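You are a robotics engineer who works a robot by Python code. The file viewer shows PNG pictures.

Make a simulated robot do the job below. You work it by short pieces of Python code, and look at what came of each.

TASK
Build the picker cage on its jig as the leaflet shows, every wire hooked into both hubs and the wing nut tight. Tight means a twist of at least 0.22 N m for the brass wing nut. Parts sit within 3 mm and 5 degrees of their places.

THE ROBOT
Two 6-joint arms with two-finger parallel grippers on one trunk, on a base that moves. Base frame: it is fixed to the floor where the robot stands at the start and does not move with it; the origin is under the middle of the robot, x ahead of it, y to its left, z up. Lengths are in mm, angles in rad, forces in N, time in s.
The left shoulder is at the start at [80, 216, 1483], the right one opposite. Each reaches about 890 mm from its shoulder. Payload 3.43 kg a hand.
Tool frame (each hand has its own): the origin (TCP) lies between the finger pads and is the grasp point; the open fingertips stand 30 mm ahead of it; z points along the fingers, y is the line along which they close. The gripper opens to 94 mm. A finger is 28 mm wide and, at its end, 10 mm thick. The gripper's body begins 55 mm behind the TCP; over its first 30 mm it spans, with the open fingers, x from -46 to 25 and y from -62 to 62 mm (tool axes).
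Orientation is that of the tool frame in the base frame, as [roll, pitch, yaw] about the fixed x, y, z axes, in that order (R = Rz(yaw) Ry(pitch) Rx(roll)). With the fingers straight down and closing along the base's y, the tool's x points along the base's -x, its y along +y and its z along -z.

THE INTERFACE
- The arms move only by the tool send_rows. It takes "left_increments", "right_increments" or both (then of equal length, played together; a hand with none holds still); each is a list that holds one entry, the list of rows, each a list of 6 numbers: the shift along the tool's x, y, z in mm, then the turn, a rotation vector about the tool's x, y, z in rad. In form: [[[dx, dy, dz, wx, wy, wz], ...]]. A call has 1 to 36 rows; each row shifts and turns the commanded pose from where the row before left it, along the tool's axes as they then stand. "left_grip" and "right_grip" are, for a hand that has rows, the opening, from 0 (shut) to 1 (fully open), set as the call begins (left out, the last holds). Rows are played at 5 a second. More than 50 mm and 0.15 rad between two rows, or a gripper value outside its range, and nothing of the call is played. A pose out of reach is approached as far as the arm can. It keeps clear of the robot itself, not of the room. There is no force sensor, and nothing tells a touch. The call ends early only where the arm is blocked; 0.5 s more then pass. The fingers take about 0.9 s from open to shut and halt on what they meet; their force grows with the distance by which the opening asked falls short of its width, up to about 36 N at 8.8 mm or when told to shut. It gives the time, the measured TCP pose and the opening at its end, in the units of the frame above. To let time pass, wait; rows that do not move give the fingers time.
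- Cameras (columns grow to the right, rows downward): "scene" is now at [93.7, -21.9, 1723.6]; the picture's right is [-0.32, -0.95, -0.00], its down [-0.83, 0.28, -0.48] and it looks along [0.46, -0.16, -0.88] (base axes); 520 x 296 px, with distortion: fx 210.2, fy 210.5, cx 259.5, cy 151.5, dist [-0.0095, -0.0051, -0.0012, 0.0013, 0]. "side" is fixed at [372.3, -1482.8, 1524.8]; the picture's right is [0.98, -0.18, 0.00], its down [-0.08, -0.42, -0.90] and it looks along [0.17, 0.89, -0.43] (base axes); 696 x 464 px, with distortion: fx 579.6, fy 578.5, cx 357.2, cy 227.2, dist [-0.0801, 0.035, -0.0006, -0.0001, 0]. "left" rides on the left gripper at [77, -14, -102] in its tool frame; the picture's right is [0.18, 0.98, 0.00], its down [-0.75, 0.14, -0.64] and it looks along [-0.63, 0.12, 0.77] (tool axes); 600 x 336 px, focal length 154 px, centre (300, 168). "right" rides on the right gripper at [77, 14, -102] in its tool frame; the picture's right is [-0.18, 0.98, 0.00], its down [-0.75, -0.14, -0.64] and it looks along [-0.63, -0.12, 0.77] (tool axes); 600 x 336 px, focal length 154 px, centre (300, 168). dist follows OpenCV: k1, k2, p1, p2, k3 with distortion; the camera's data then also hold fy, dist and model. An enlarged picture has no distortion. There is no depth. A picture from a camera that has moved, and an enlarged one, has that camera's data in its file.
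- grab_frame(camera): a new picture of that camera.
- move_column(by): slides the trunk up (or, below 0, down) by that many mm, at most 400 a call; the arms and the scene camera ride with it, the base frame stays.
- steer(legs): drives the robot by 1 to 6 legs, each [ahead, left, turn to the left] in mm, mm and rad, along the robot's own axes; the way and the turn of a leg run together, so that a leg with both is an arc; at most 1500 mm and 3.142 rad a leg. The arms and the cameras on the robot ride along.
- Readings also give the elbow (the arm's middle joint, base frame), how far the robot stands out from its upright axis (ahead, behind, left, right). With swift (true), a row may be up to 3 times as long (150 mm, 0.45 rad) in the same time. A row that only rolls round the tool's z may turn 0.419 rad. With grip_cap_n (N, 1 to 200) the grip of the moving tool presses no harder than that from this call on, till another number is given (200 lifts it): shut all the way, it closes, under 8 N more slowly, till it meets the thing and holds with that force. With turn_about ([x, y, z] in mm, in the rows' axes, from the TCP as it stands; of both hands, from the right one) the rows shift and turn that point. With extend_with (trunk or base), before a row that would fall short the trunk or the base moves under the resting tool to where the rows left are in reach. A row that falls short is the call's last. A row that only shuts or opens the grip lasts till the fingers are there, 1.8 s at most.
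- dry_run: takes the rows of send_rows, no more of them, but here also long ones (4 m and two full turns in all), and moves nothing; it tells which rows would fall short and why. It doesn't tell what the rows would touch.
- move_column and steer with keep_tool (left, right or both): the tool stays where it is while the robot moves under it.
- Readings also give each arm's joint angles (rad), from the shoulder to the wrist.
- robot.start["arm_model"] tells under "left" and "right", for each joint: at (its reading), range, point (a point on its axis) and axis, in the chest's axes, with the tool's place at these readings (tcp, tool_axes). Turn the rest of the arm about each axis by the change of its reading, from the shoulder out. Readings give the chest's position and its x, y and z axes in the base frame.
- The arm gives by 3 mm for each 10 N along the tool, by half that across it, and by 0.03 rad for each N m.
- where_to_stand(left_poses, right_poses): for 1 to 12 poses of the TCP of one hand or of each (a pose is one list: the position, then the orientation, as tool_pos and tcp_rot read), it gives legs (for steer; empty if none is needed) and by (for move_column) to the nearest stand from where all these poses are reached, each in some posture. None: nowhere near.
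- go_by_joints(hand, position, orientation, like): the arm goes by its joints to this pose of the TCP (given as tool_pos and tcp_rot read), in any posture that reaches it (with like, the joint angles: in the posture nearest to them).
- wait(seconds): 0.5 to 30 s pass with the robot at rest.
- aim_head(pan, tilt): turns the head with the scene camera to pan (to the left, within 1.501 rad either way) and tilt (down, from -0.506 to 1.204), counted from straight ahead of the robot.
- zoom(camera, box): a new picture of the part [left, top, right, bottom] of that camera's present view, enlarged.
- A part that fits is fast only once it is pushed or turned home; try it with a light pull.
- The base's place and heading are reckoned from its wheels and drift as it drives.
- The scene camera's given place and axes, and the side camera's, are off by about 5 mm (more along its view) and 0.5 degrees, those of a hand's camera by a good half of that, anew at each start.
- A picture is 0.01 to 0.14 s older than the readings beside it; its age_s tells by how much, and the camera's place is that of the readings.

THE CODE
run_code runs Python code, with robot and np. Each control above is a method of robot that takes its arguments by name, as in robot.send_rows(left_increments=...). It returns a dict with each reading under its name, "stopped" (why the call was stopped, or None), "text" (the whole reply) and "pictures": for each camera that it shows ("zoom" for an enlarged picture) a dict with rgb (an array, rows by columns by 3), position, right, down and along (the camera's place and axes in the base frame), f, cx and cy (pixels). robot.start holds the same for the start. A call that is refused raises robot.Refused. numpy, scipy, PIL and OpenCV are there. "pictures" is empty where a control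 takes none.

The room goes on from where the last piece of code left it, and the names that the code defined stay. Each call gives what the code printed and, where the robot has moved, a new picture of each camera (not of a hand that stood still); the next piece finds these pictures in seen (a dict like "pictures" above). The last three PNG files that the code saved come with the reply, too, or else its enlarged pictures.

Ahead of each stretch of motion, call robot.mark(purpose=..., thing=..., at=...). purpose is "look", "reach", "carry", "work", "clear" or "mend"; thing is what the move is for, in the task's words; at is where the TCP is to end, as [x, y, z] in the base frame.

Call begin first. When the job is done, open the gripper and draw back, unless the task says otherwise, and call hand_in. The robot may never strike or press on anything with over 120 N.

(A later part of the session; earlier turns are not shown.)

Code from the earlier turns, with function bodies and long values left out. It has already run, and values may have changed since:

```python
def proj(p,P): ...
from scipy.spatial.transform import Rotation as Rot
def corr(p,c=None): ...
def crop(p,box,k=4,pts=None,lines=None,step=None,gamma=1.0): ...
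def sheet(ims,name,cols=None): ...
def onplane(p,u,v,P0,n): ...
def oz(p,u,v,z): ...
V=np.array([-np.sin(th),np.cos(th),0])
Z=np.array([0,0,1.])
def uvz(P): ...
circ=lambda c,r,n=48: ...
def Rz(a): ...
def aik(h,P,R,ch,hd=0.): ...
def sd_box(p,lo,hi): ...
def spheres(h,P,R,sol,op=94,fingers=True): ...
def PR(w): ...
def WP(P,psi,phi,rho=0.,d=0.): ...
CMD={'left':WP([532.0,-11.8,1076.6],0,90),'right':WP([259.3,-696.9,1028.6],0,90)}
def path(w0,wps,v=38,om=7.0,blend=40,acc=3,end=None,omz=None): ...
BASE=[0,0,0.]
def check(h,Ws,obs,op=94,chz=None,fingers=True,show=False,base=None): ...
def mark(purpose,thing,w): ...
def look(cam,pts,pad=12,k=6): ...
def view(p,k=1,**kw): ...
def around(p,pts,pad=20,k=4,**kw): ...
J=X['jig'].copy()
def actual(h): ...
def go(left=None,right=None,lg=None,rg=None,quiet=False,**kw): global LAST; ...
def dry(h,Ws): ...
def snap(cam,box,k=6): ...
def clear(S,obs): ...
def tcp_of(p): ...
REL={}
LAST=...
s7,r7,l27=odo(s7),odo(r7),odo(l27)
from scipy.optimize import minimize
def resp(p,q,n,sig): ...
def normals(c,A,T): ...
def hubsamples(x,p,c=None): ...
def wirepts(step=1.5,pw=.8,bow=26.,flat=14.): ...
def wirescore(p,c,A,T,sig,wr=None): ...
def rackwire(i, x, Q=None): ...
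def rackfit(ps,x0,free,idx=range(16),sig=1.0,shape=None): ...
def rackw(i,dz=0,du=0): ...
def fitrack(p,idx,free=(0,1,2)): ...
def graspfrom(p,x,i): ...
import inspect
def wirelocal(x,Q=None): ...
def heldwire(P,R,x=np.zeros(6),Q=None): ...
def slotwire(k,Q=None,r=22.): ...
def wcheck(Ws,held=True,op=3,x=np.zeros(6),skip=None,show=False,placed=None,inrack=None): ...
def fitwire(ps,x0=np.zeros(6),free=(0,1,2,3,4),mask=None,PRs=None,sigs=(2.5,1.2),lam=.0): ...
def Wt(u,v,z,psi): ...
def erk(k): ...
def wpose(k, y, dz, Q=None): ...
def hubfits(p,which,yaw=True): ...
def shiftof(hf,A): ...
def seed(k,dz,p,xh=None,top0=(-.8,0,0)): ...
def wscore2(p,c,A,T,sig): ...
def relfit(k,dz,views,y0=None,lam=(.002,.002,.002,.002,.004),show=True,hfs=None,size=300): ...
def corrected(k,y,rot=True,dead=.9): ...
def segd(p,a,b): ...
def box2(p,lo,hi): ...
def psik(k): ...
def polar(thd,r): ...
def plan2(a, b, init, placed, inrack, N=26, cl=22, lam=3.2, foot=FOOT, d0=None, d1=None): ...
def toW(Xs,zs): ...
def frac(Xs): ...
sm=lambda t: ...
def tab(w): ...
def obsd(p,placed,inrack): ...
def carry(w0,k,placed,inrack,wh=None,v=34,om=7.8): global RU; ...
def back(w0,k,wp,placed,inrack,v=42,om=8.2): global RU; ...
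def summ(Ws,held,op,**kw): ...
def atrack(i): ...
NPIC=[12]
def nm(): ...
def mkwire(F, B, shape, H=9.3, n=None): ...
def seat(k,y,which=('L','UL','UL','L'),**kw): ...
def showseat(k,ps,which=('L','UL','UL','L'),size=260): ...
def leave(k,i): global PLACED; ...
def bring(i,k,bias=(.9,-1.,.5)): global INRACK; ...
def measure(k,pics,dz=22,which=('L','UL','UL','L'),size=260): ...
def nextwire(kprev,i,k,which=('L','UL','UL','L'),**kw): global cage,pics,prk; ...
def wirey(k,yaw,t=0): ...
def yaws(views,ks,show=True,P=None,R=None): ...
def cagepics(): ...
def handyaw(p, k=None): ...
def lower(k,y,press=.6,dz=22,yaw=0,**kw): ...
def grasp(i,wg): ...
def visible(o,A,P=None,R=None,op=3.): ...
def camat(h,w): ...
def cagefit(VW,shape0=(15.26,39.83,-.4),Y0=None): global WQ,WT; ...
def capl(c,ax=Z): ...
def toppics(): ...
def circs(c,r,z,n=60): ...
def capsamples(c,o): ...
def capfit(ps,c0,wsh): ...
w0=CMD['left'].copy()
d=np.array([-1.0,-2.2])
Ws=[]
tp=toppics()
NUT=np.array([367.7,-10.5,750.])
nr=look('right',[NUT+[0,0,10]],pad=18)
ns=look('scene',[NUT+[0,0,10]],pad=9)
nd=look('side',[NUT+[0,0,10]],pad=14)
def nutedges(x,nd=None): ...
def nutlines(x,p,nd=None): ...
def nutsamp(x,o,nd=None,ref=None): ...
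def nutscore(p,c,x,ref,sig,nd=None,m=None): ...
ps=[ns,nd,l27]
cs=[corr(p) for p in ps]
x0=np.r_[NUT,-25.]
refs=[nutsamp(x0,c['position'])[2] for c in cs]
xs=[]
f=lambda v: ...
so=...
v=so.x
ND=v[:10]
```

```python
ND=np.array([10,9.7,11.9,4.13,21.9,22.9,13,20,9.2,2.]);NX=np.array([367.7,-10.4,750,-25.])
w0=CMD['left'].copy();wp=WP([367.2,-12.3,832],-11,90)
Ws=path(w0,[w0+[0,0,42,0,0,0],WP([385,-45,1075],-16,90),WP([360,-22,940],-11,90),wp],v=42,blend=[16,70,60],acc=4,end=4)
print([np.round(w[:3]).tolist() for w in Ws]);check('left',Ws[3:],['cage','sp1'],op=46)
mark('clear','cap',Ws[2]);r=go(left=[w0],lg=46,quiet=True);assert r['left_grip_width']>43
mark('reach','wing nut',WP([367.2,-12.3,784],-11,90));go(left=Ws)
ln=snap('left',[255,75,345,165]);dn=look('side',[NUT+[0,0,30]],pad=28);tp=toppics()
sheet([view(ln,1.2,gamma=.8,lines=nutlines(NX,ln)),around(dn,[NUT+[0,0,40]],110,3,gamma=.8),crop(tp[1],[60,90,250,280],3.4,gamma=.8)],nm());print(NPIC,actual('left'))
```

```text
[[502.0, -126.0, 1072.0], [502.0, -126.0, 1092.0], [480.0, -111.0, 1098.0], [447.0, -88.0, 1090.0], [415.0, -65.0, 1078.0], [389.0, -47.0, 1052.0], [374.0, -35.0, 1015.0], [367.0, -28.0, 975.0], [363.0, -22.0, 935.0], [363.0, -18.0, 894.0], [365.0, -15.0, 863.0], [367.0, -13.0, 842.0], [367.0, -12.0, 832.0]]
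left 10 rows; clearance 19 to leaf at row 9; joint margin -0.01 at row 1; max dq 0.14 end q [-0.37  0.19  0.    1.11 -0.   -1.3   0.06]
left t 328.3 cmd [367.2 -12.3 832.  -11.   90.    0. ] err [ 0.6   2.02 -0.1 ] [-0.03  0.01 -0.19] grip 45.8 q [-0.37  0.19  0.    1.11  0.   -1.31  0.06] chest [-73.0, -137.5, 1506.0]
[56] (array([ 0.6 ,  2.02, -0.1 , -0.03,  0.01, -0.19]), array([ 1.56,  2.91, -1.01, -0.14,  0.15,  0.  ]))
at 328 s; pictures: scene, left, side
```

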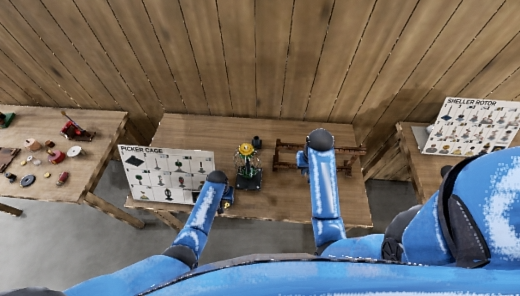

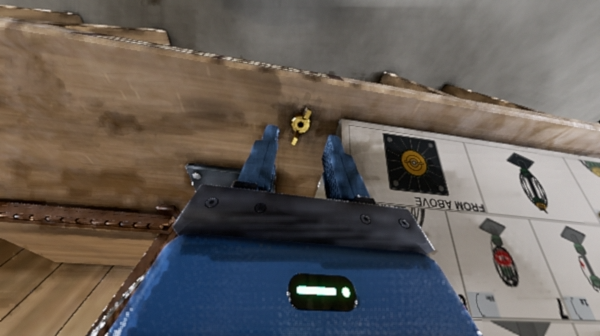

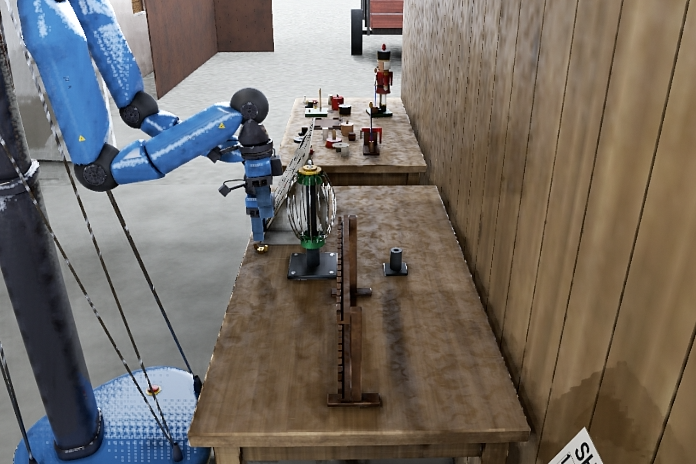

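View /workdir/runs/start0/a56.png

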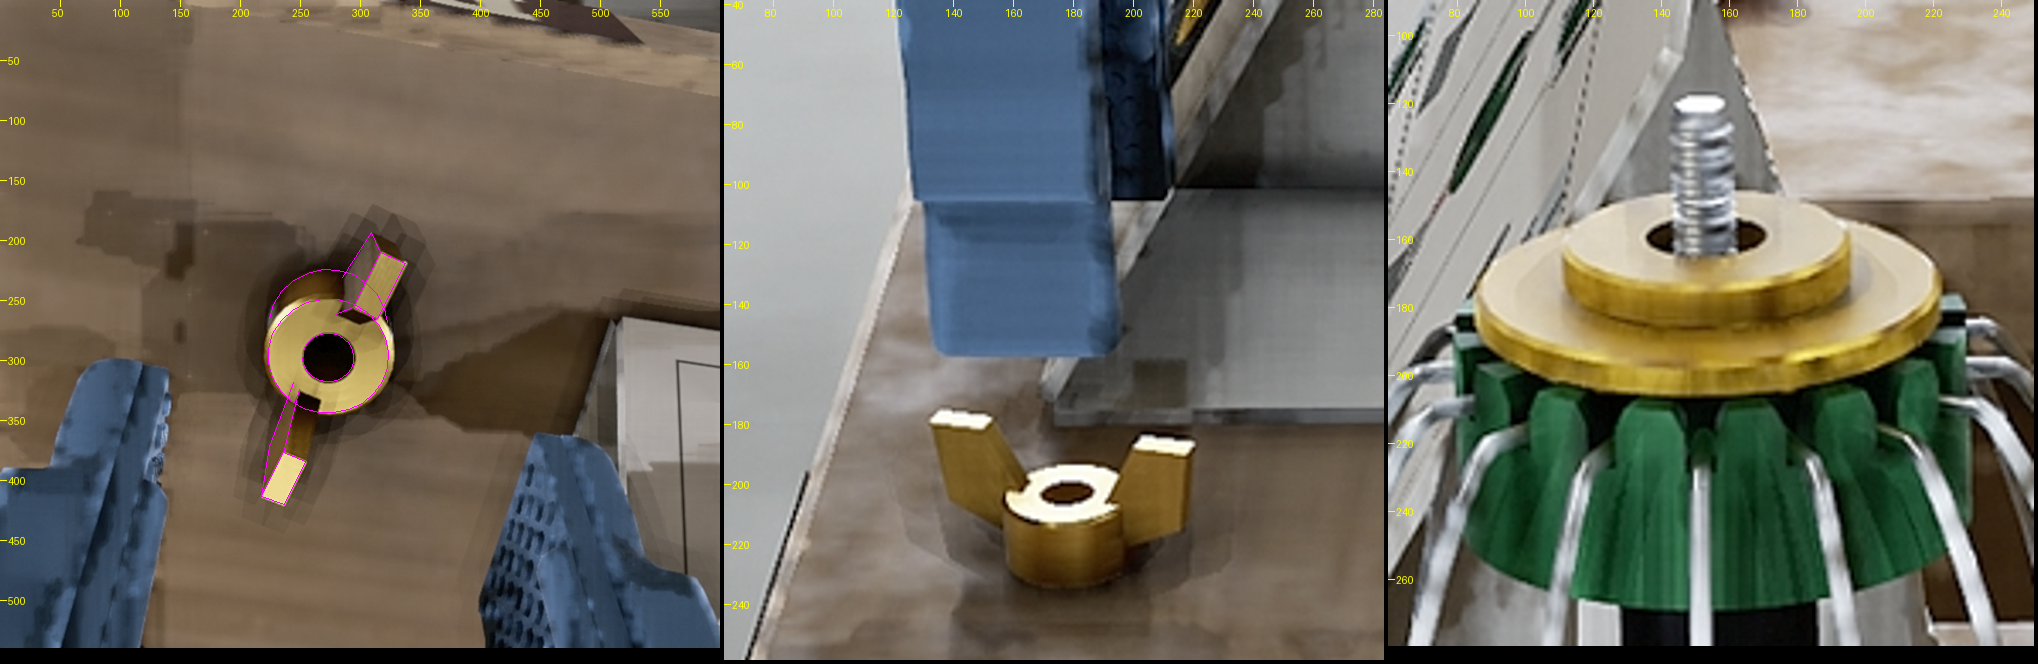

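```python
def fitnut(p,x0,free=(0,1,3),c=None,m=None,sigs=(3,1.3)):
    c=c or corr(p);x=np.array(x0,float);rf=nutsamp(x,c['position'])[2];free=list(free)
    for sig in sigs:
        def f(d):
            y=x.copy();y[free]+=d;return -nutscore(p,c,y,rf,sig,m=m)
        so=minimize(f,np.zeros(len(free)),method='Nelder-Mead',options=dict(initial_simplex=np.vstack([np.zeros(len(free)),np.eye(len(free))*sig*.4])));x[free]+=so.x
    return x,-so.fun
P,R=tcp_of(ln)
for fr in ((0,1,3),(0,1,2,3)):
    x,s_=fitnut(ln,NX,fr);print(x.round(2),round(s_,2),'nut in tool',(R.T@(x[:3]-P)).round(2),'world diff',(x[:3]-P).round(2))
ll=snap('left',[320,100,470,260]);sl=snap('scene',[190,165,245,225]);P2,R2=tcp_of(ll)
cor=oz(ll,(341-320)*6,(120-100)*6,751) if 0 else None
sheet([view(ll,.9,gamma=.8),crop(sl,[60,0,400,296],2.6,gamma=.8)],nm());print(NPIC)
```

```text
[367.8  -10.35 750.   -25.28] 0.36 nut in tool [ 0.58 -0.9  81.  ] world diff [ -0.96  -0.96 -80.99]
[367.35 -10.36 751.   -25.22] 0.36 nut in tool [ 1.02 -0.99 80.  ] world diff [ -1.41  -0.97 -80.  ]
[57]
at 328 s; pictures: a57.png
```

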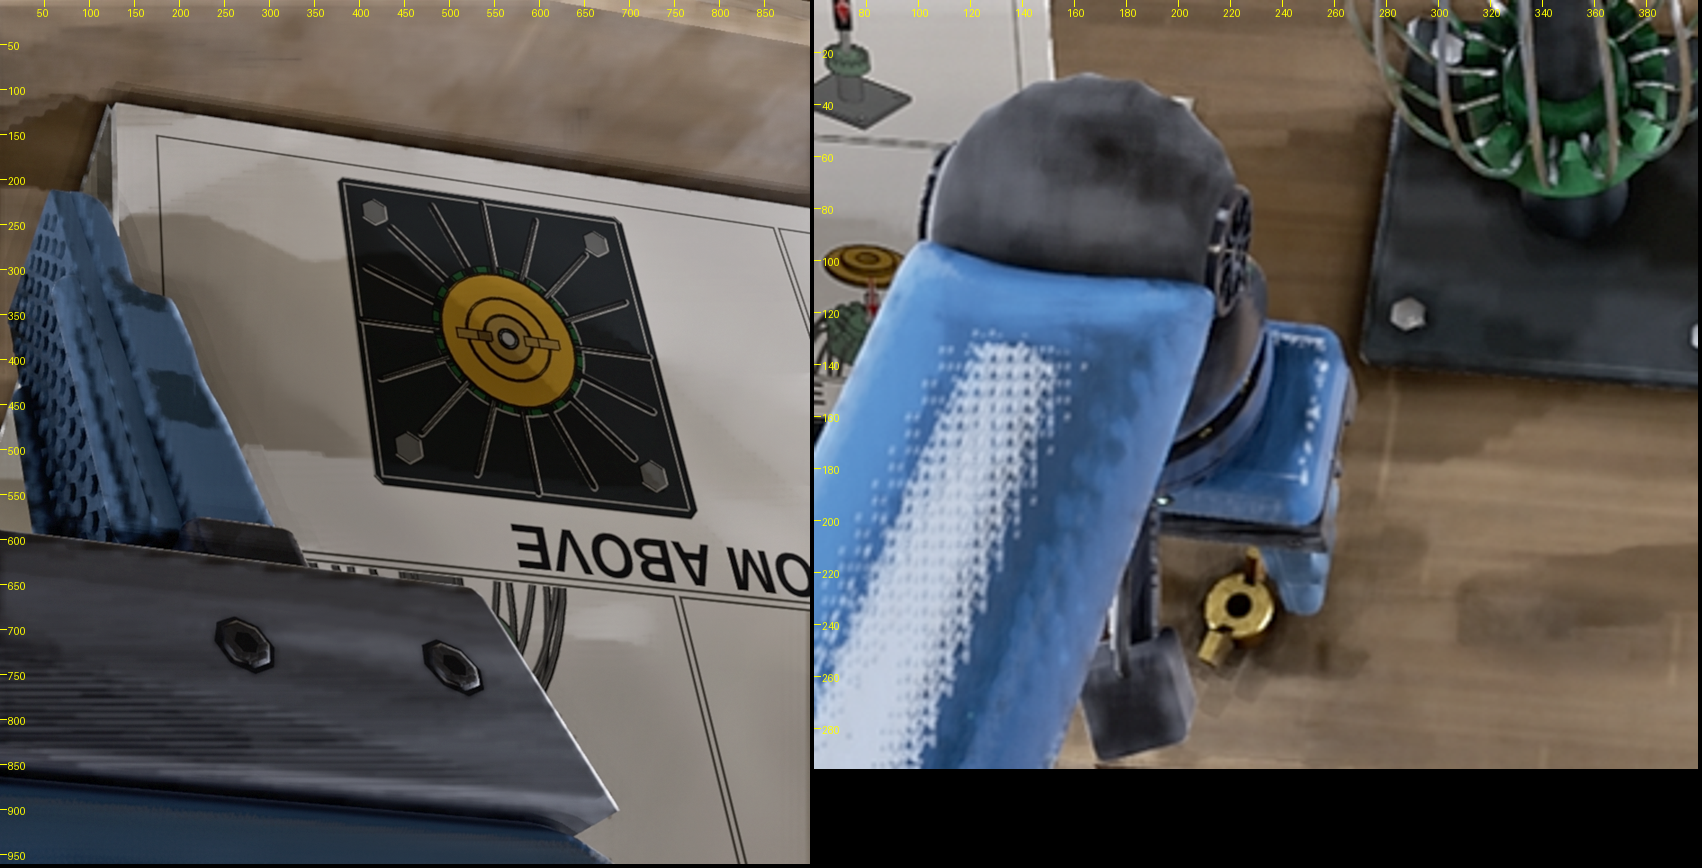

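```python
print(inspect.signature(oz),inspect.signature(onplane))
c1=uvz(oz(ll,128,115,752.5));print('corner',c1.round(1))
def onv(p,u,v,V0):
    c=corr(p);d=c['right']*(u-c['cx'])/c['f']+c['down']*(v-c['cy'])/c['f']+c['along'];o=c['position'];t=(V0-uvz(o)[1])/(d@V);return uvz(o+t*d)
a=onv(dn,169,166,c1[1]);b=onv(dn,229,52,c1[1]);print(a.round(1),b.round(1),np.degrees(np.arctan2(b[2]-a[2],b[0]-a[0])))
sl_=(b-a)/np.linalg.norm(b-a);nn=np.array([-sl_[2],0,sl_[0]])
for psi in (-11,-5,0):
    P,R=PR(WP([367.7,-10.4,782],psi,90));C=np.array([uvz(P+R@np.array(q)) for q in ([-25,62,-55],[-46,62,-63],[-46,25,-63],[-14,34,5],[-14,28,30])]);print(psi,[(round(float((q-a)@nn),1),round(float(c1[1]-q[1]),1)) for q in C])
```

```text
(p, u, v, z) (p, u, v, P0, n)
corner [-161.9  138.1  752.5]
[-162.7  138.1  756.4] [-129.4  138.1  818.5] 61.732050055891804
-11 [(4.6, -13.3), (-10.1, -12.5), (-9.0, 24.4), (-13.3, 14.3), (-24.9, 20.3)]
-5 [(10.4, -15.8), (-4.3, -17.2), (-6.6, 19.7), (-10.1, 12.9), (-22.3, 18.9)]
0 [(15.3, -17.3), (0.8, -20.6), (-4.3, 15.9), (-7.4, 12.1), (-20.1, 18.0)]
at 328 s; pictures: none, as the robot has not moved
```

```python
w0=CMD['left'].copy();Ws=[]
for f_,z in ((.35,5),(.8,15),(1,27),(1,38),(1,45),(1,48.5)):
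    w=w0.copy();w[:2]+=np.array([-.75,-.8])*f_;w[3]+=9*f_;w[2]-=z;Ws.append(w)
mark('reach','wing nut',Ws[-1]);go(left=Ws,lg=35)
ln2=snap('left',[255,95,345,185]);x,s_=fitnut(ln2,NX+[0,0,0,0]);P,R=tcp_of(ln2);print(x.round(2),round(s_,2),'in tool',(R.T@(x[:3]-P)).round(2))
ND[:2]=[10.5,9.8]
dn2=look('side',[NUT+[0,0,30]],pad=28)
sheet([view(ln2,1.2,gamma=.8,lines=nutlines(x,ln2)),around(dn2,[NUT+[0,0,45]],110,3,gamma=.8)],nm());print(NPIC)
```

```text
left t 329.8 cmd [366.45 -13.1  783.5   -2.    90.     0.  ] err [ 2.45  2.32 -0.7 ] [-0.15  0.01 -0.08] grip 34.6 q [-0.37  0.28  0.    0.82  0.   -1.1   0.22] chest [-72.8, -137.5, 1506.0]
[367.88 -10.62 750.   -25.39] 0.35 in tool [-0.23 -0.16 33.09]
[58]
at 330 s; pictures: scene, left, side, a58.png
```

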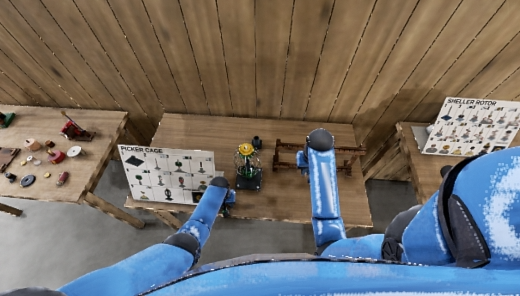

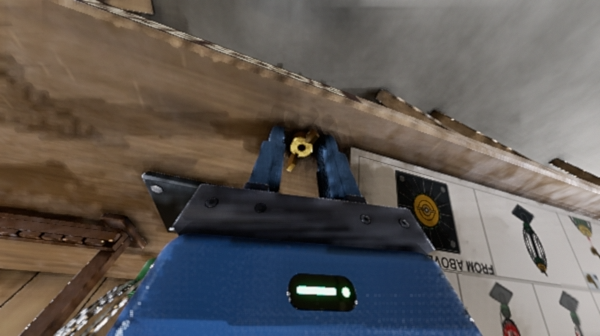

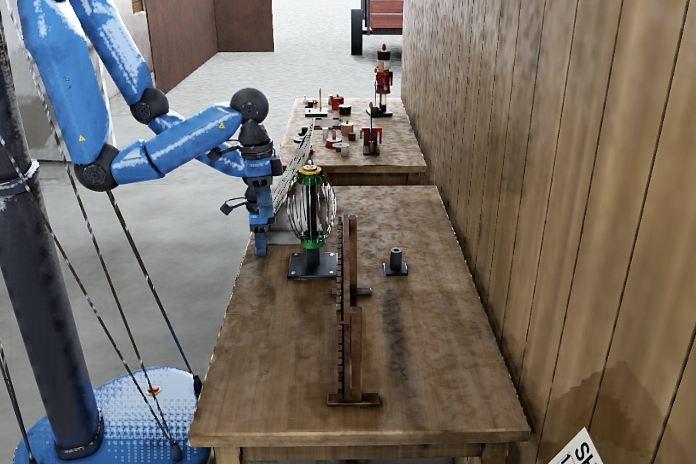

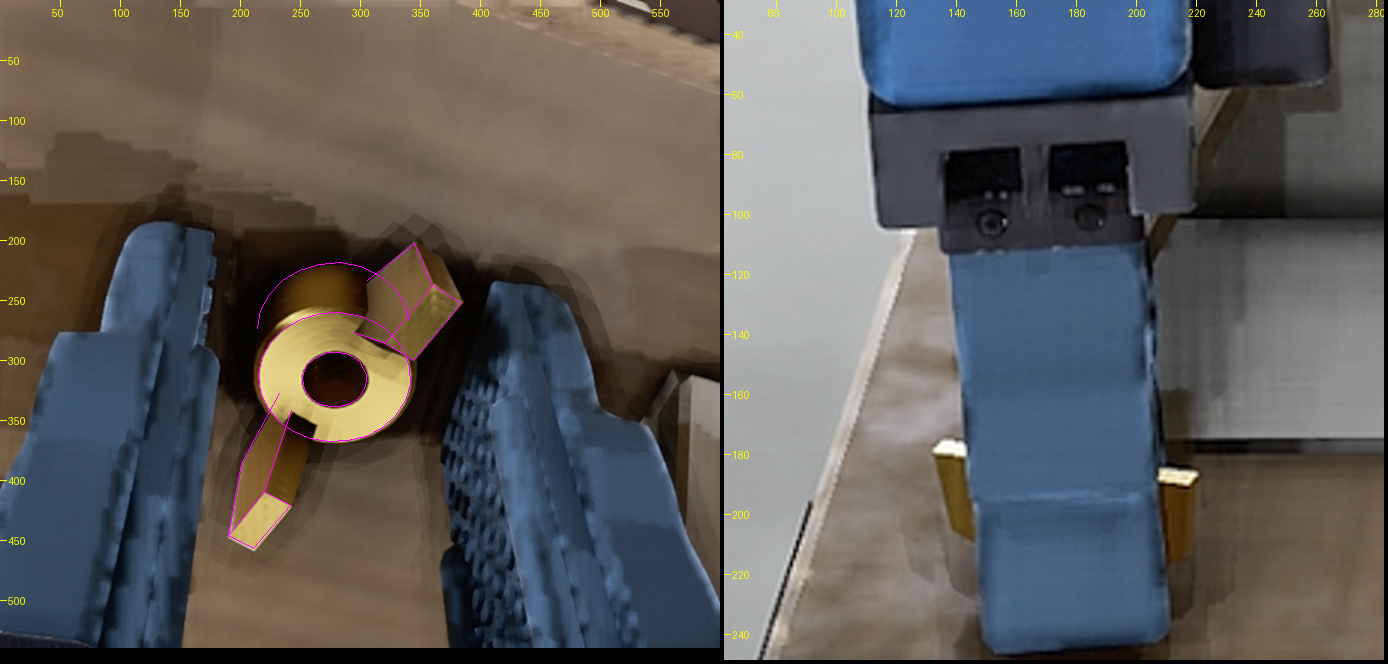

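```python
w0=CMD['left'].copy();wh=WP([502.3,-125.6,1094],146,90)
Ws=path(w0,[w0+[-1,-2,45,0,0,0],WP([364,-22,915],18,90),WP([385,-42,1040],72,90),WP([450,-88,1112],122,90),WP([500,-124,1106],144,90),wh],v=40,om=8.2,blend=[20,50,50,35,10],acc=3,end=3)
print([np.round(w[:4]).tolist() for w in Ws]);check('left',Ws[1:],['cage','sp1'],op=20,show=False);print(dry('left',Ws)[:200])
print([round(clear(spheres('left',*PR(w),aik('left',*PR(w),[BASE[0],BASE[1],1506],BASE[2]),20,True),['cage','sp1'])[0]) for w in Ws])
r=go(left=[w0],lg=0,grip_cap_n=200,quiet=True);print('grip',r['left_grip_width']);assert 16<r['left_grip_width']<23
ln3=snap('left',[255,95,345,185]);x,s_=fitnut(ln3,NX);P,R=tcp_of(ln3);print(x.round(2),round(s_,2),'in tool',(R.T@(x[:3]-P)).round(2))
```

```text
[[366.0, -14.0, 796.0, -2.0], [366.0, -15.0, 822.0, -1.0], [365.0, -17.0, 858.0, 5.0], [365.0, -20.0, 890.0, 13.0], [366.0, -23.0, 916.0, 21.0], [368.0, -26.0, 938.0, 28.0], [371.0, -29.0, 957.0, 36.0], [374.0, -32.0, 976.0, 44.0], [377.0, -35.0, 994.0, 52.0], [381.0, -38.0, 1011.0, 60.0], [387.0, -42.0, 1027.0, 68.0], [393.0, -47.0, 1042.0, 76.0], [401.0, -53.0, 1055.0, 83.0], [410.0, -60.0, 1068.0, 91.0], [420.0, -67.0, 1079.0, 99.0], [430.0, -74.0, 1090.0, 107.0], [442.0, -82.0, 1100.0, 115.0], [454.0, -91.0, 1107.0, 123.0], [469.0, -102.0, 1109.0, 130.0], [487.0, -115.0, 1108.0, 138.0], [498.0, -123.0, 1104.0, 144.0], [502.0, -126.0, 1094.0, 146.0]]
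left 21 rows; clearance 12 to sp1 at row 20; joint margin -0.03 at row 15; max dq 0.18 end q [-0.51  0.66  0.    1.21  0.   -1.87  2.94]
left hand would fall short: row 16 (row 16: joint 5 at its end (1 is at the shoulder); short by 17.0 mm and 0.14 rad; another posture of the arm reaches the last pose; with extend_with the robot looks
[16, 32, 43, 54, 49, 43, 38, 37, 43, 52, 49, 44, 38, 31, 29, 35, 44, 42, 33, 24, 21, 12]
grip 18.4
[367.77 -10.38 750.   -25.53] 0.26 in tool [-0.26 -0.02 32.66]
at 331 s; pictures: scene, left, side, 1610_zoom.png, 1611_zoom.png
```

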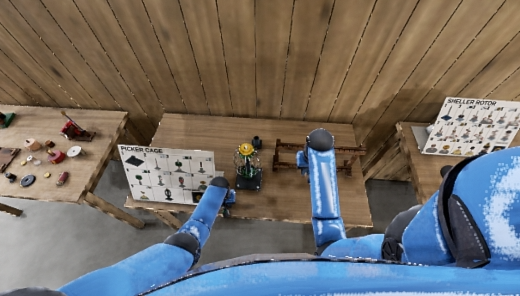

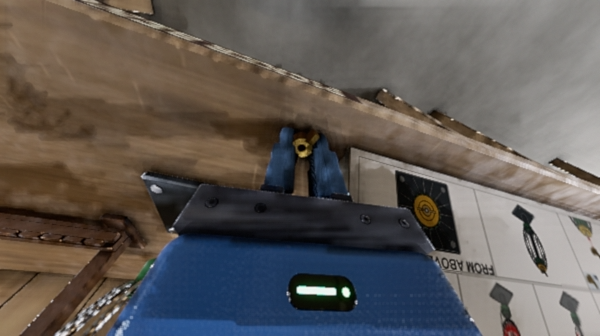

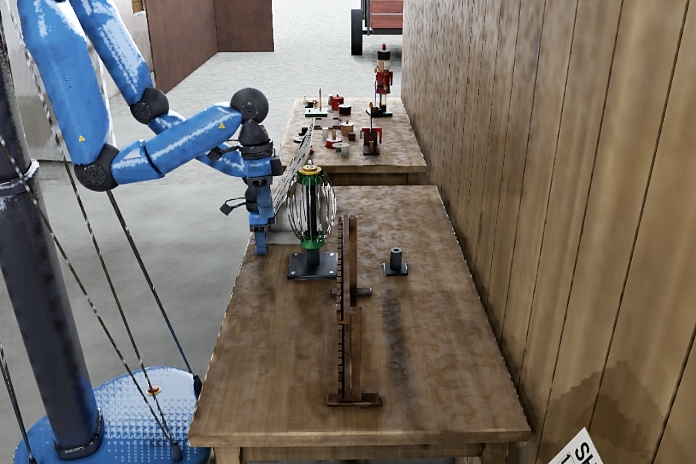

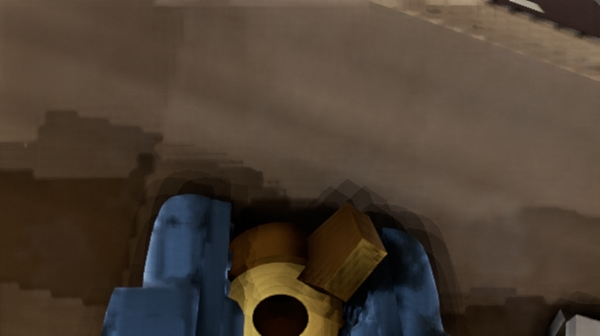

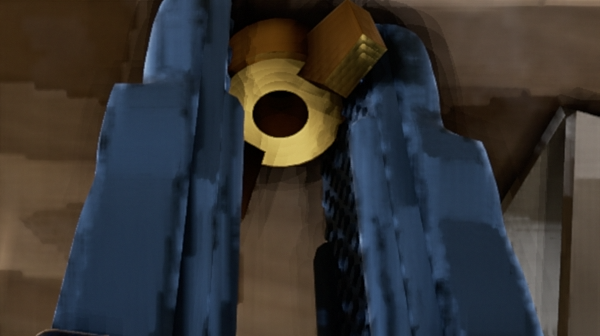

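```python
Ws=path(w0,[w0+[-1,-2,45,0,0,0],WP([364,-22,915],18,90),WP([388,-42,1025],70,90),WP([458,-92,1100],124,90),WP([500,-124,1104],144,90),wh],v=40,om=8.2,blend=[20,50,50,30,10],acc=3,end=3)
check('left',Ws[1:],['cage','sp1'],op=20,show=False)
print([round(clear(spheres('left',*PR(w),aik('left',*PR(w),[BASE[0],BASE[1],1506],BASE[2]),20,True),['cage','sp1'])[0]) for w in Ws])
mark('carry','wing nut',wh-[0,0,10,0,0,0]);go(left=Ws)
tp=toppics();sheet([view(tp[0],1.3,gamma=.8),crop(tp[1],[60,40,260,240],3.3,gamma=.8),view(tp[2],1,gamma=.8),crop(tp[3],[50,20,170,140],4,gamma=.8)],'d1.png');print(actual('left'))
```

```text
left 21 rows; clearance 12 to sp1 at row 20; joint margin 0.02 at row 15; max dq 0.18 end q [-0.51  0.66  0.    1.21  0.   -1.87  2.94]
[16, 32, 43, 54, 48, 42, 36, 33, 37, 43, 45, 36, 31, 21, 15, 20, 31, 34, 25, 20, 19, 12]
left t 335.8 cmd [ 502.3 -125.6 1094.   146.    90.     0. ] err [ 1.68  1.69 -0.1 ] [ 0.04 -0.1  -0.24] grip 18.4 q [-0.5   0.66  0.    1.21  0.   -1.87  2.93] chest [-72.9, -137.4, 1506.0]
(array([ 1.68,  1.69, -0.1 ,  0.04, -0.1 , -0.24]), array([ 1.38,  2.35, -1.32, -0.06,  0.01, -0.02]))
at 336 s; pictures: scene, left, side
```

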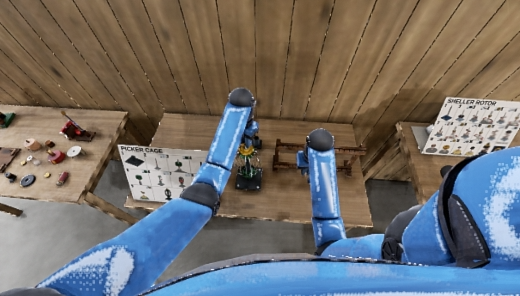

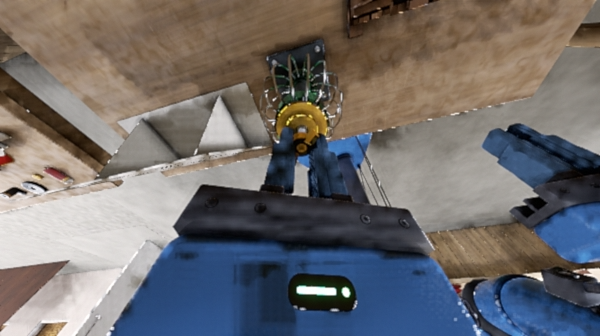

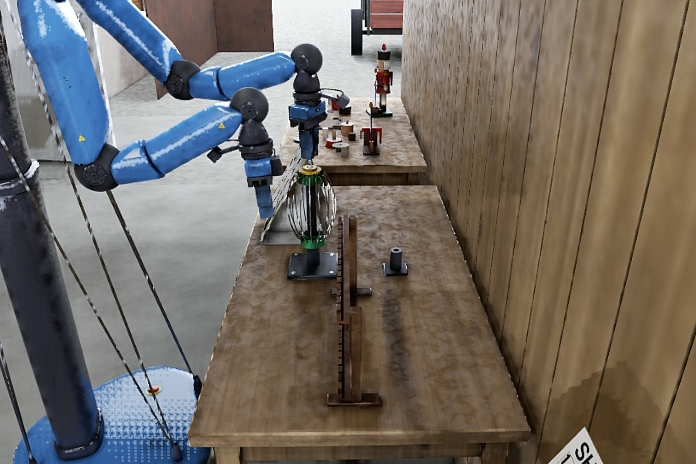

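View /workdir/runs/start0/d1.png

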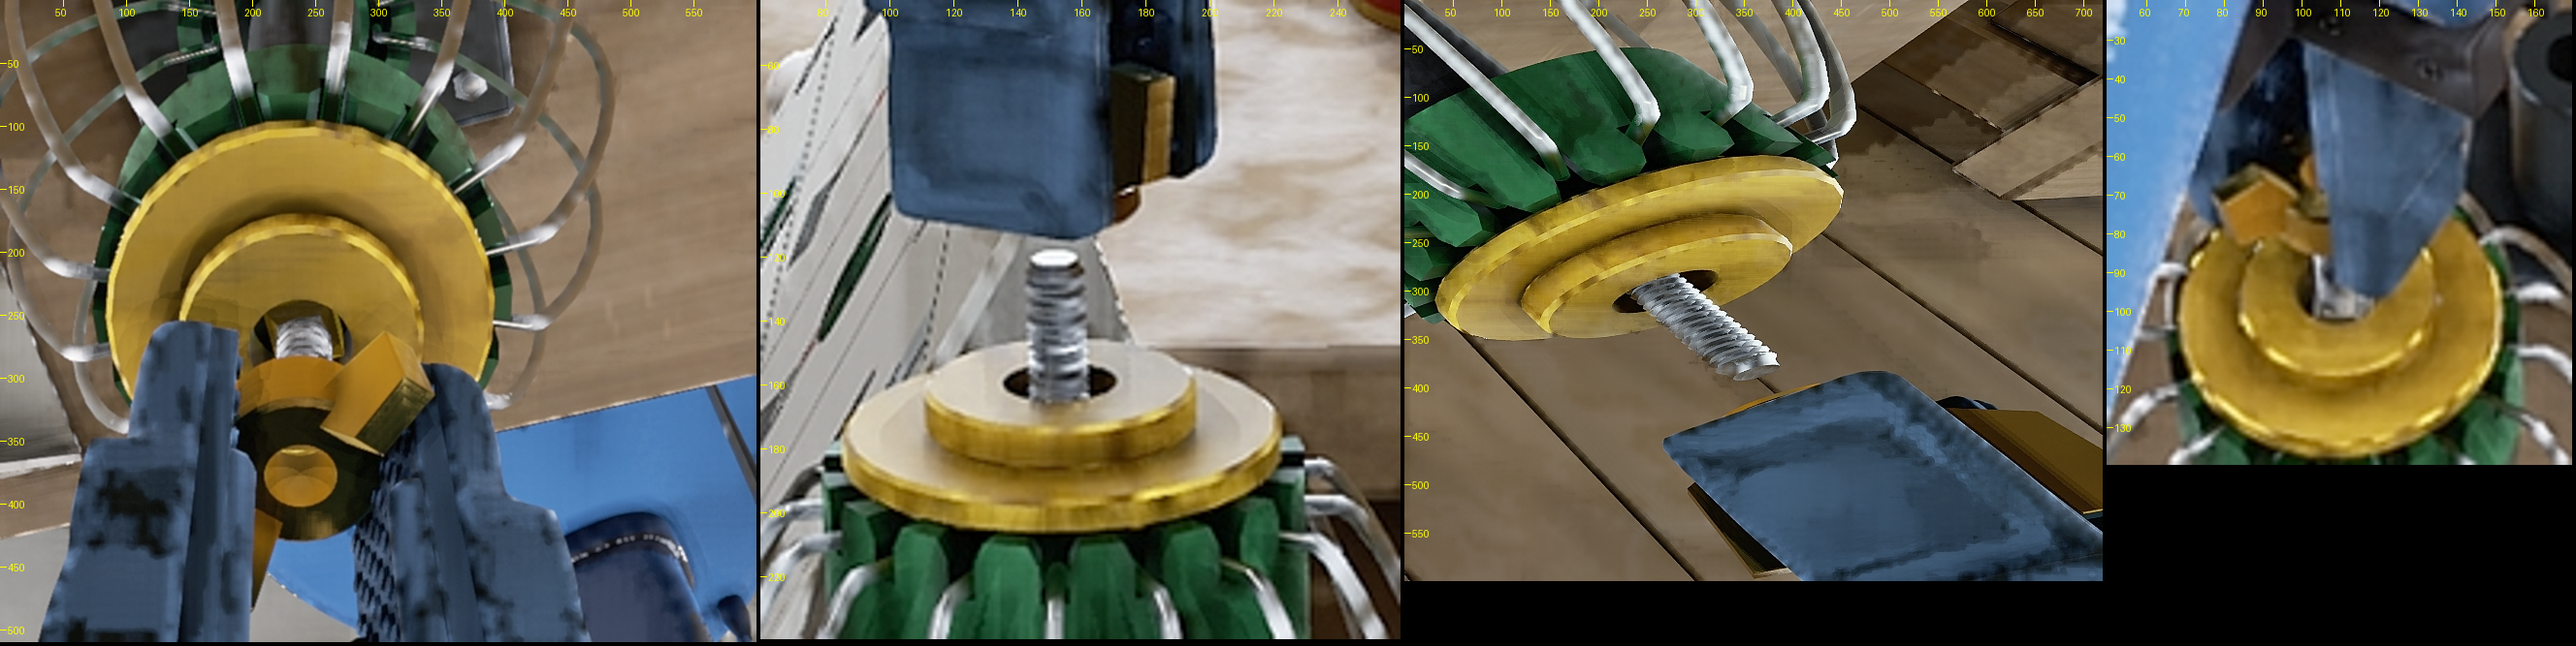

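```python
CZ=1025.3
def capin(p,hide=True,free=(0,1),c0=None):
    c=corr(p);c0=np.array([J[0],J[1],CZ]) if c0 is None else c0;A,T=capsamples(c0,c['position']);P,R=PR(CMD['left']);t=np.linspace(.5,140,100);d=c['position']-A;d/=np.linalg.norm(d,axis=1)[:,None];L=((A[:,None]+d[:,None]*t[:,None]).reshape(-1,3)-P)@R;L[:,1]=abs(L[:,1]);h=LAST['left_grip_width']/2
    m=~((sd_box(L,[-14,0,-60],[14,h+10,32])<1)|(sd_box(L,[-14,h,-60],[14,h+17,5])<1)).reshape(len(A),-1).any(1);A,T=A[m],T[m];best=None;free=list(free)
    def f(e,sig):
        d=np.zeros(3);d[free]=e;q,n=normals(c,A+d,T);return -np.sqrt(resp(p,q,n,sig)+1e-4).mean()
    for d0 in ([0,0,0],[2,0,0],[-2,0,0],[0,2,0],[0,-2,0],[2,2,0]):
        e=np.array(d0,float)[free]
        for sig in (2.5,1.2): so=minimize(f,e,args=(sig,),method='Nelder-Mead',options=dict(initial_simplex=np.vstack([e,e+np.eye(len(free))*.6])));e=so.x
        if best is None or so.fun<best[0]: best=(so.fun,e)
    d=np.zeros(3);d[free]=best[1];return c0+d,-best[0]
def fingerlines(P,R,op):
    L=[]
    for s in (1,-1):
        y0,y1=s*op/2,s*(op/2+10)
        for y in (y0,y1): L.append(np.array([[-14,y,5],[-14,y,29.7],[14,y,29.7],[14,y,5]])@R.T+P)
    return L
def overlay(tp,off,zn,yaw,caps,op=None,size=300):
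    ims=[];R=PR(CMD['left'])[1];op=op or LAST['left_grip_width']+1
    for p,cc in zip(tp,caps):
        x=np.r_[cc[0]+off[0],cc[1]+off[1],zn,yaw];Ls=capl(cc)[1:]+[circ(np.r_[cc[:2],1052.6],3.4)]+nutlines(x,p)+fingerlines(x[:3]+[0,0,NZ],R,op)
        q=proj(corr(p),np.vstack([circ(np.r_[cc[:2],1036],20),circ(np.r_[cc[:2],zn+20],20)]));ce=(q.min(0)+q.max(0))/2;hw=np.ptp(q,axis=0).max()/2+8
        ims.append(crop(p,[ce[0]-hw,ce[1]-hw,ce[0]+hw,ce[1]+hw],size/hw,lines=Ls,gamma=.8,step=20 if hw<90 else 50))
    return ims
NZ=32.8
caps=[capin(p)[0] for p in tp];print([ (c-[J[0],J[1],CZ]).round(1) for c in caps])
P,R=tcp_of(tp[0]);xn,s_=fitnut(tp[0],np.r_[P+R@[-.26,0,32.7],CMD['left'][3]-23.5]);print('nut in tool',(R.T@(xn[:3]-P)).round(2),xn.round(1),'offset',(xn[:2]-caps[0][:2]).round(2))
print('cap with z free',capin(tp[0],free=(0,1,2)))
sheet(overlay(tp,xn[:2]-caps[0][:2],xn[2],xn[3],caps),'d2.png')
```

```text
[array([-0.8, -0.1,  0. ]), array([-0.6,  0.4,  0. ]), array([2.1, 0.9, 0. ]), array([-0.2,  0.7,  0. ])]
nut in tool [-0.16  0.34 32.7 ] [ 503.3 -123.5 1060.   123.5] offset [ 0.67 -0.05]
cap with z free (array([ 503.71, -123.65, 1028.91]), np.float64(0.3149036504074918))
at 336 s; pictures: none, as the robot has not moved
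```

View /workdir/runs/start0/d2.png

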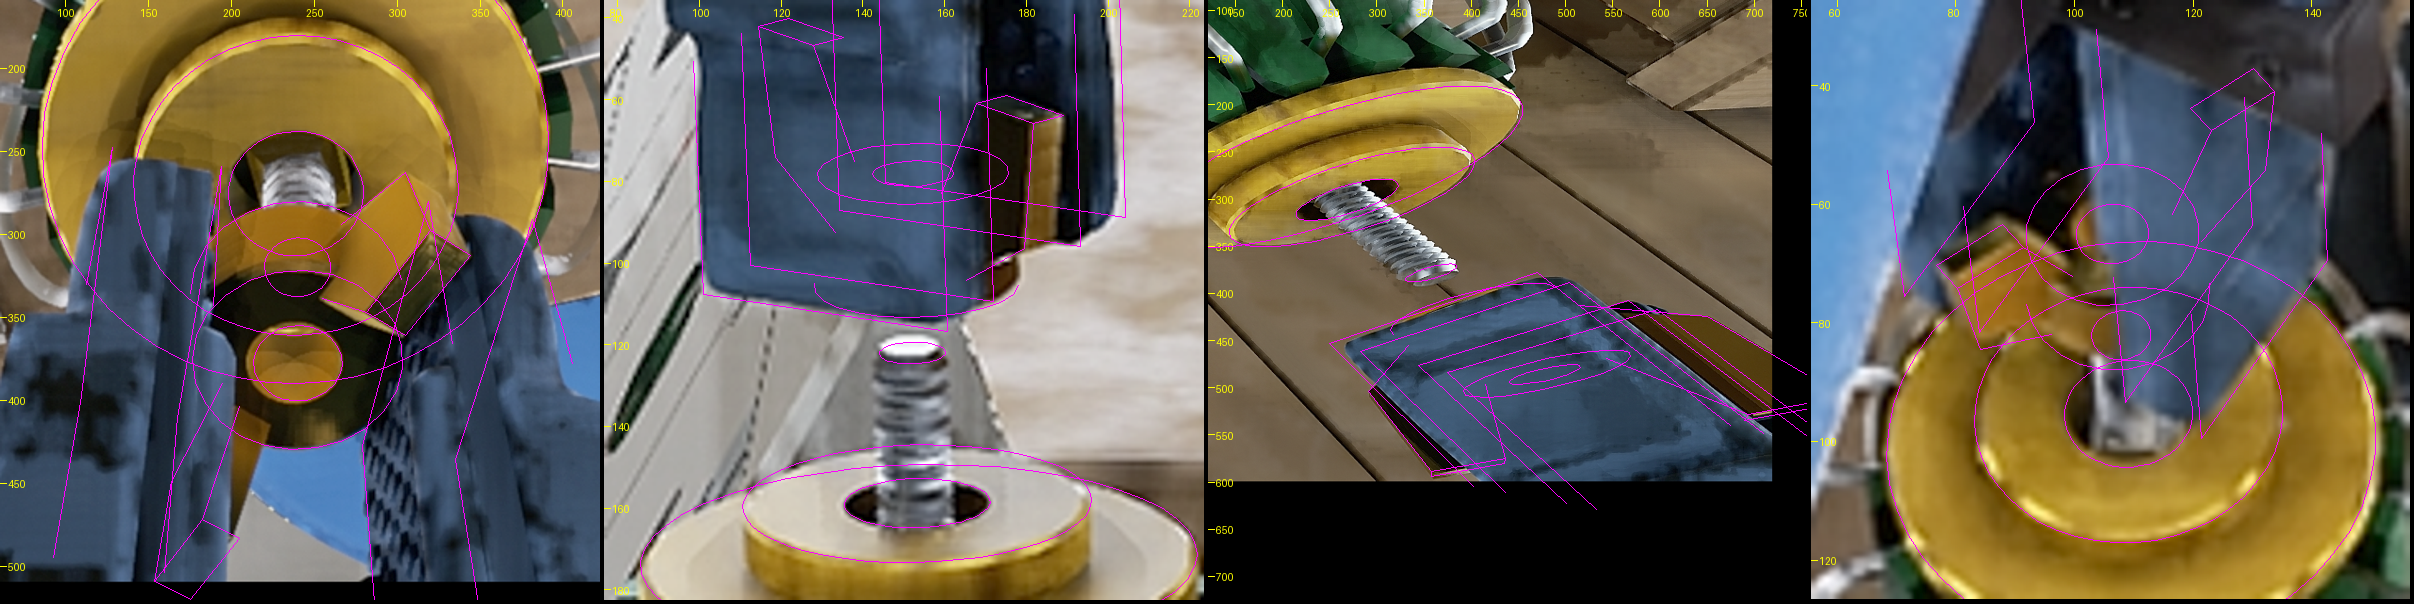

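```python
w0=CMD['left'].copy();Ws=[]
for f_,z in ((.7,1.2),(1,3.5),(1,6),(1,8),(1,9.2),(1,10)):
    w=w0.copy();w[:2]+=np.array([-.55,0])*f_;w[2]-=z;Ws.append(w)
mark('carry','wing nut',Ws[-1]);go(left=Ws)
def nutstate(show=True,yaw0=None,name=None,zs=None):
    global tp,caps
    tp=toppics();caps=[capin(p)[0] for p in tp];P,R=tcp_of(tp[0]);y0=CMD['left'][3]+REL if yaw0 is None else yaw0
    xn,s_=fitnut(tp[0],np.r_[P+R@[-.2,.2,NZ],y0]);
    # height from the side and right cameras, nut kept on the axis
    zc=CMD['left'][2]-1.2-NZ;g=np.arange(-4,4.01,.2) if zs is None else zs;S=[];Pc,Rc=PR(CMD['left']);h=LAST['left_grip_width']/2
    for p,cc in list(zip(tp,caps))[1:3]:
        c=corr(p);x=np.r_[cc[:2],zc,xn[3]];A,T,rf=nutsamp(x,c['position']);t=np.linspace(.8,80,80);d=c['position']-A;d/=np.linalg.norm(d,axis=1)[:,None];L=((A[:,None]+d[:,None]*t[:,None]).reshape(-1,3)-np.r_[cc[:2],zc+NZ])@Rc;L[:,1]=abs(L[:,1])
        m=~((sd_box(L,[-14,h,-60],[14,h+10,30])<.8)|(sd_box(L,[-14,h,-60],[14,h+17,5])<.8)).reshape(len(A),-1).any(1);q=proj(c,A);m&=(q>3).all(1)&(q[:,0]<p['rgb'].shape[1]-4)&(q[:,1]<p['rgb'].shape[0]-4)
        S.append([nutscore(p,c,x+[0,0,z,0],rf,1.3,m=m)*m.sum()/40 if m.any() else 0 for z in g])
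    S=np.array(S);zn=zc+g[S.sum(0).argmax()]
    print('nut in tool',(R.T@(xn[:3]-P)).round(2),'yaw against hand',round(xn[3]-CMD['left'][3],1),'fit',round(s_,2),'offset',(xn[:2]-caps[0][:2]).round(2),'| bottom z',round(zn,2),(zc+g[S.argmax(1)]).round(1),'free z would be',round(zc,2),'| cap',(caps[1]-[J[0],J[1],CZ])[:2].round(1),'z err',[round(e[2],1) for e in actual('left')])
    if show: sheet(overlay(tp[:3],[0,0],zn,xn[3],caps[:3],size=250),name or nm());print(NPIC)
    return zn,xn[3]
REL=-23
zn,yw=nutstate(name='d3.png')
```

```text
left t 337.1 cmd [ 501.75 -125.6  1084.    146.     90.      0.  ] err [ 1.53  2.79 -0.7 ] [ 0.04 -0.1  -0.24] grip 18.4 q [-0.51  0.65  0.    1.19  0.   -1.84  2.93] chest [-72.7, -137.5, 1506.0]
nut in tool [-0.25  0.35 32.8 ] yaw against hand -22.5 fit 0.23 offset [-1.83  0.35] | bottom z 1050.4 [1050.  1050.4] free z would be 1050.0 | cap [-0.5  0.5] z err [np.float64(-0.7), np.float64(-0.8)]
[58]
at 337 s; pictures: scene, left, side, d3.png
```

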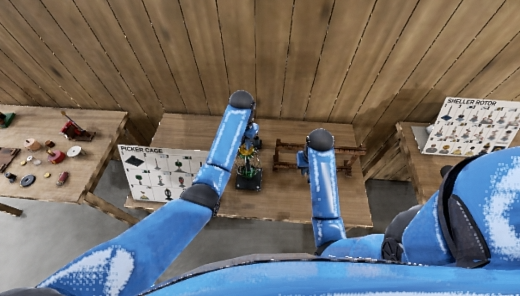

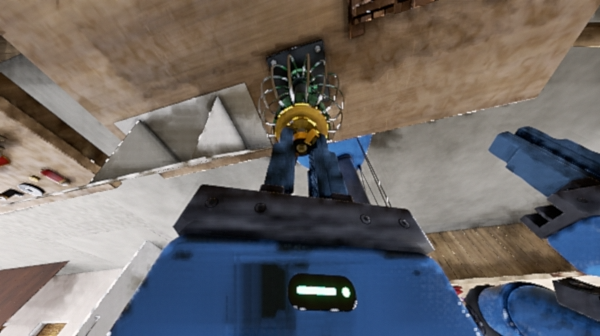

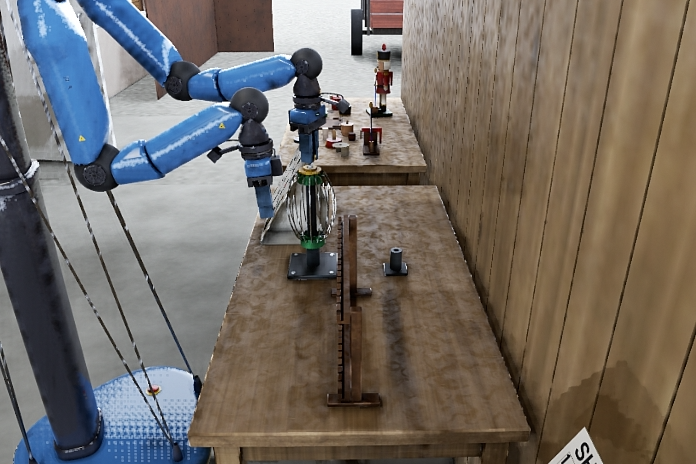

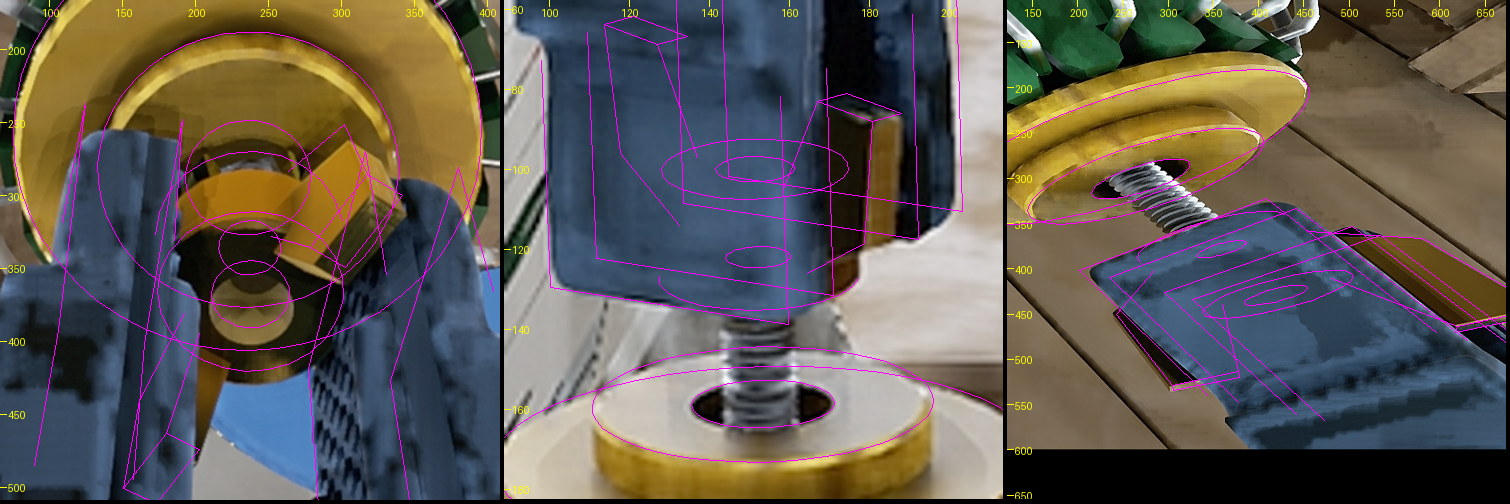

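View /workdir/runs/start0/d3.png

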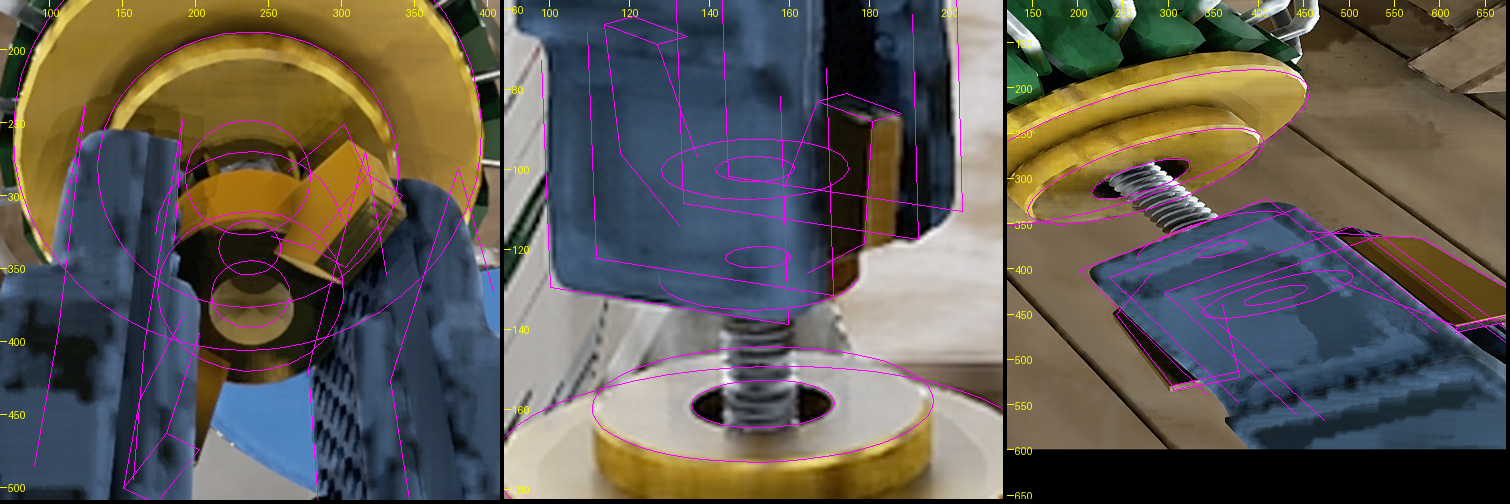

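```python
def roll(dpsi,dz=0,pre=0,step=23.5,ease=(.4,.8),dxy=(0,0)):
    n=max(2*len(ease),int(np.ceil(abs(dpsi)/step+2*(len(ease)-sum(ease)))));sp=np.ones(n);sp[:len(ease)]=ease;sp[n-len(ease):]=np.minimum(sp[n-len(ease):],ease[::-1]);f=np.cumsum(sp)/sp.sum();Ws=np.tile(CMD['left'],(n,1))
    Ws[:,3]+=dpsi*f;g=np.minimum(1,np.arange(1,n+1)/2);Ws[:,2]+=dz*f+pre*g;Ws[:,:2]+=np.array(dxy)*g[:,None];return Ws
Ws=roll(-336,dz=-1.3,pre=-1.4,step=21);print(len(Ws),Ws[-1])
mark('work','wing nut',Ws[-1]);go(left=Ws)
zn,yw=nutstate()
```

```text
18 [ 501.75 -125.6  1081.3  -190.     90.      0.  ]
left t 341.2 cmd [ 501.75 -125.6  1081.3  -190.     90.      0.  ] err [ 0.83  2.39 -1.7 ] [-0.11  0.25  0.11] grip 18.4 q [-0.5   0.65  0.    1.19  0.   -1.83 -2.93] chest [-72.8, -137.5, 1506.0]
nut in tool [-0.17  0.46 32.8 ] yaw against hand -21.9 fit 0.23 offset [ 0.23 -0.35] | bottom z 1046.9 [1046.5 1046.9] free z would be 1047.3 | cap [-0.6  0.9] z err [np.float64(-1.7), np.float64(-1.9)]
[59]
at 341 s; pictures: scene, left, side, a59.png
```

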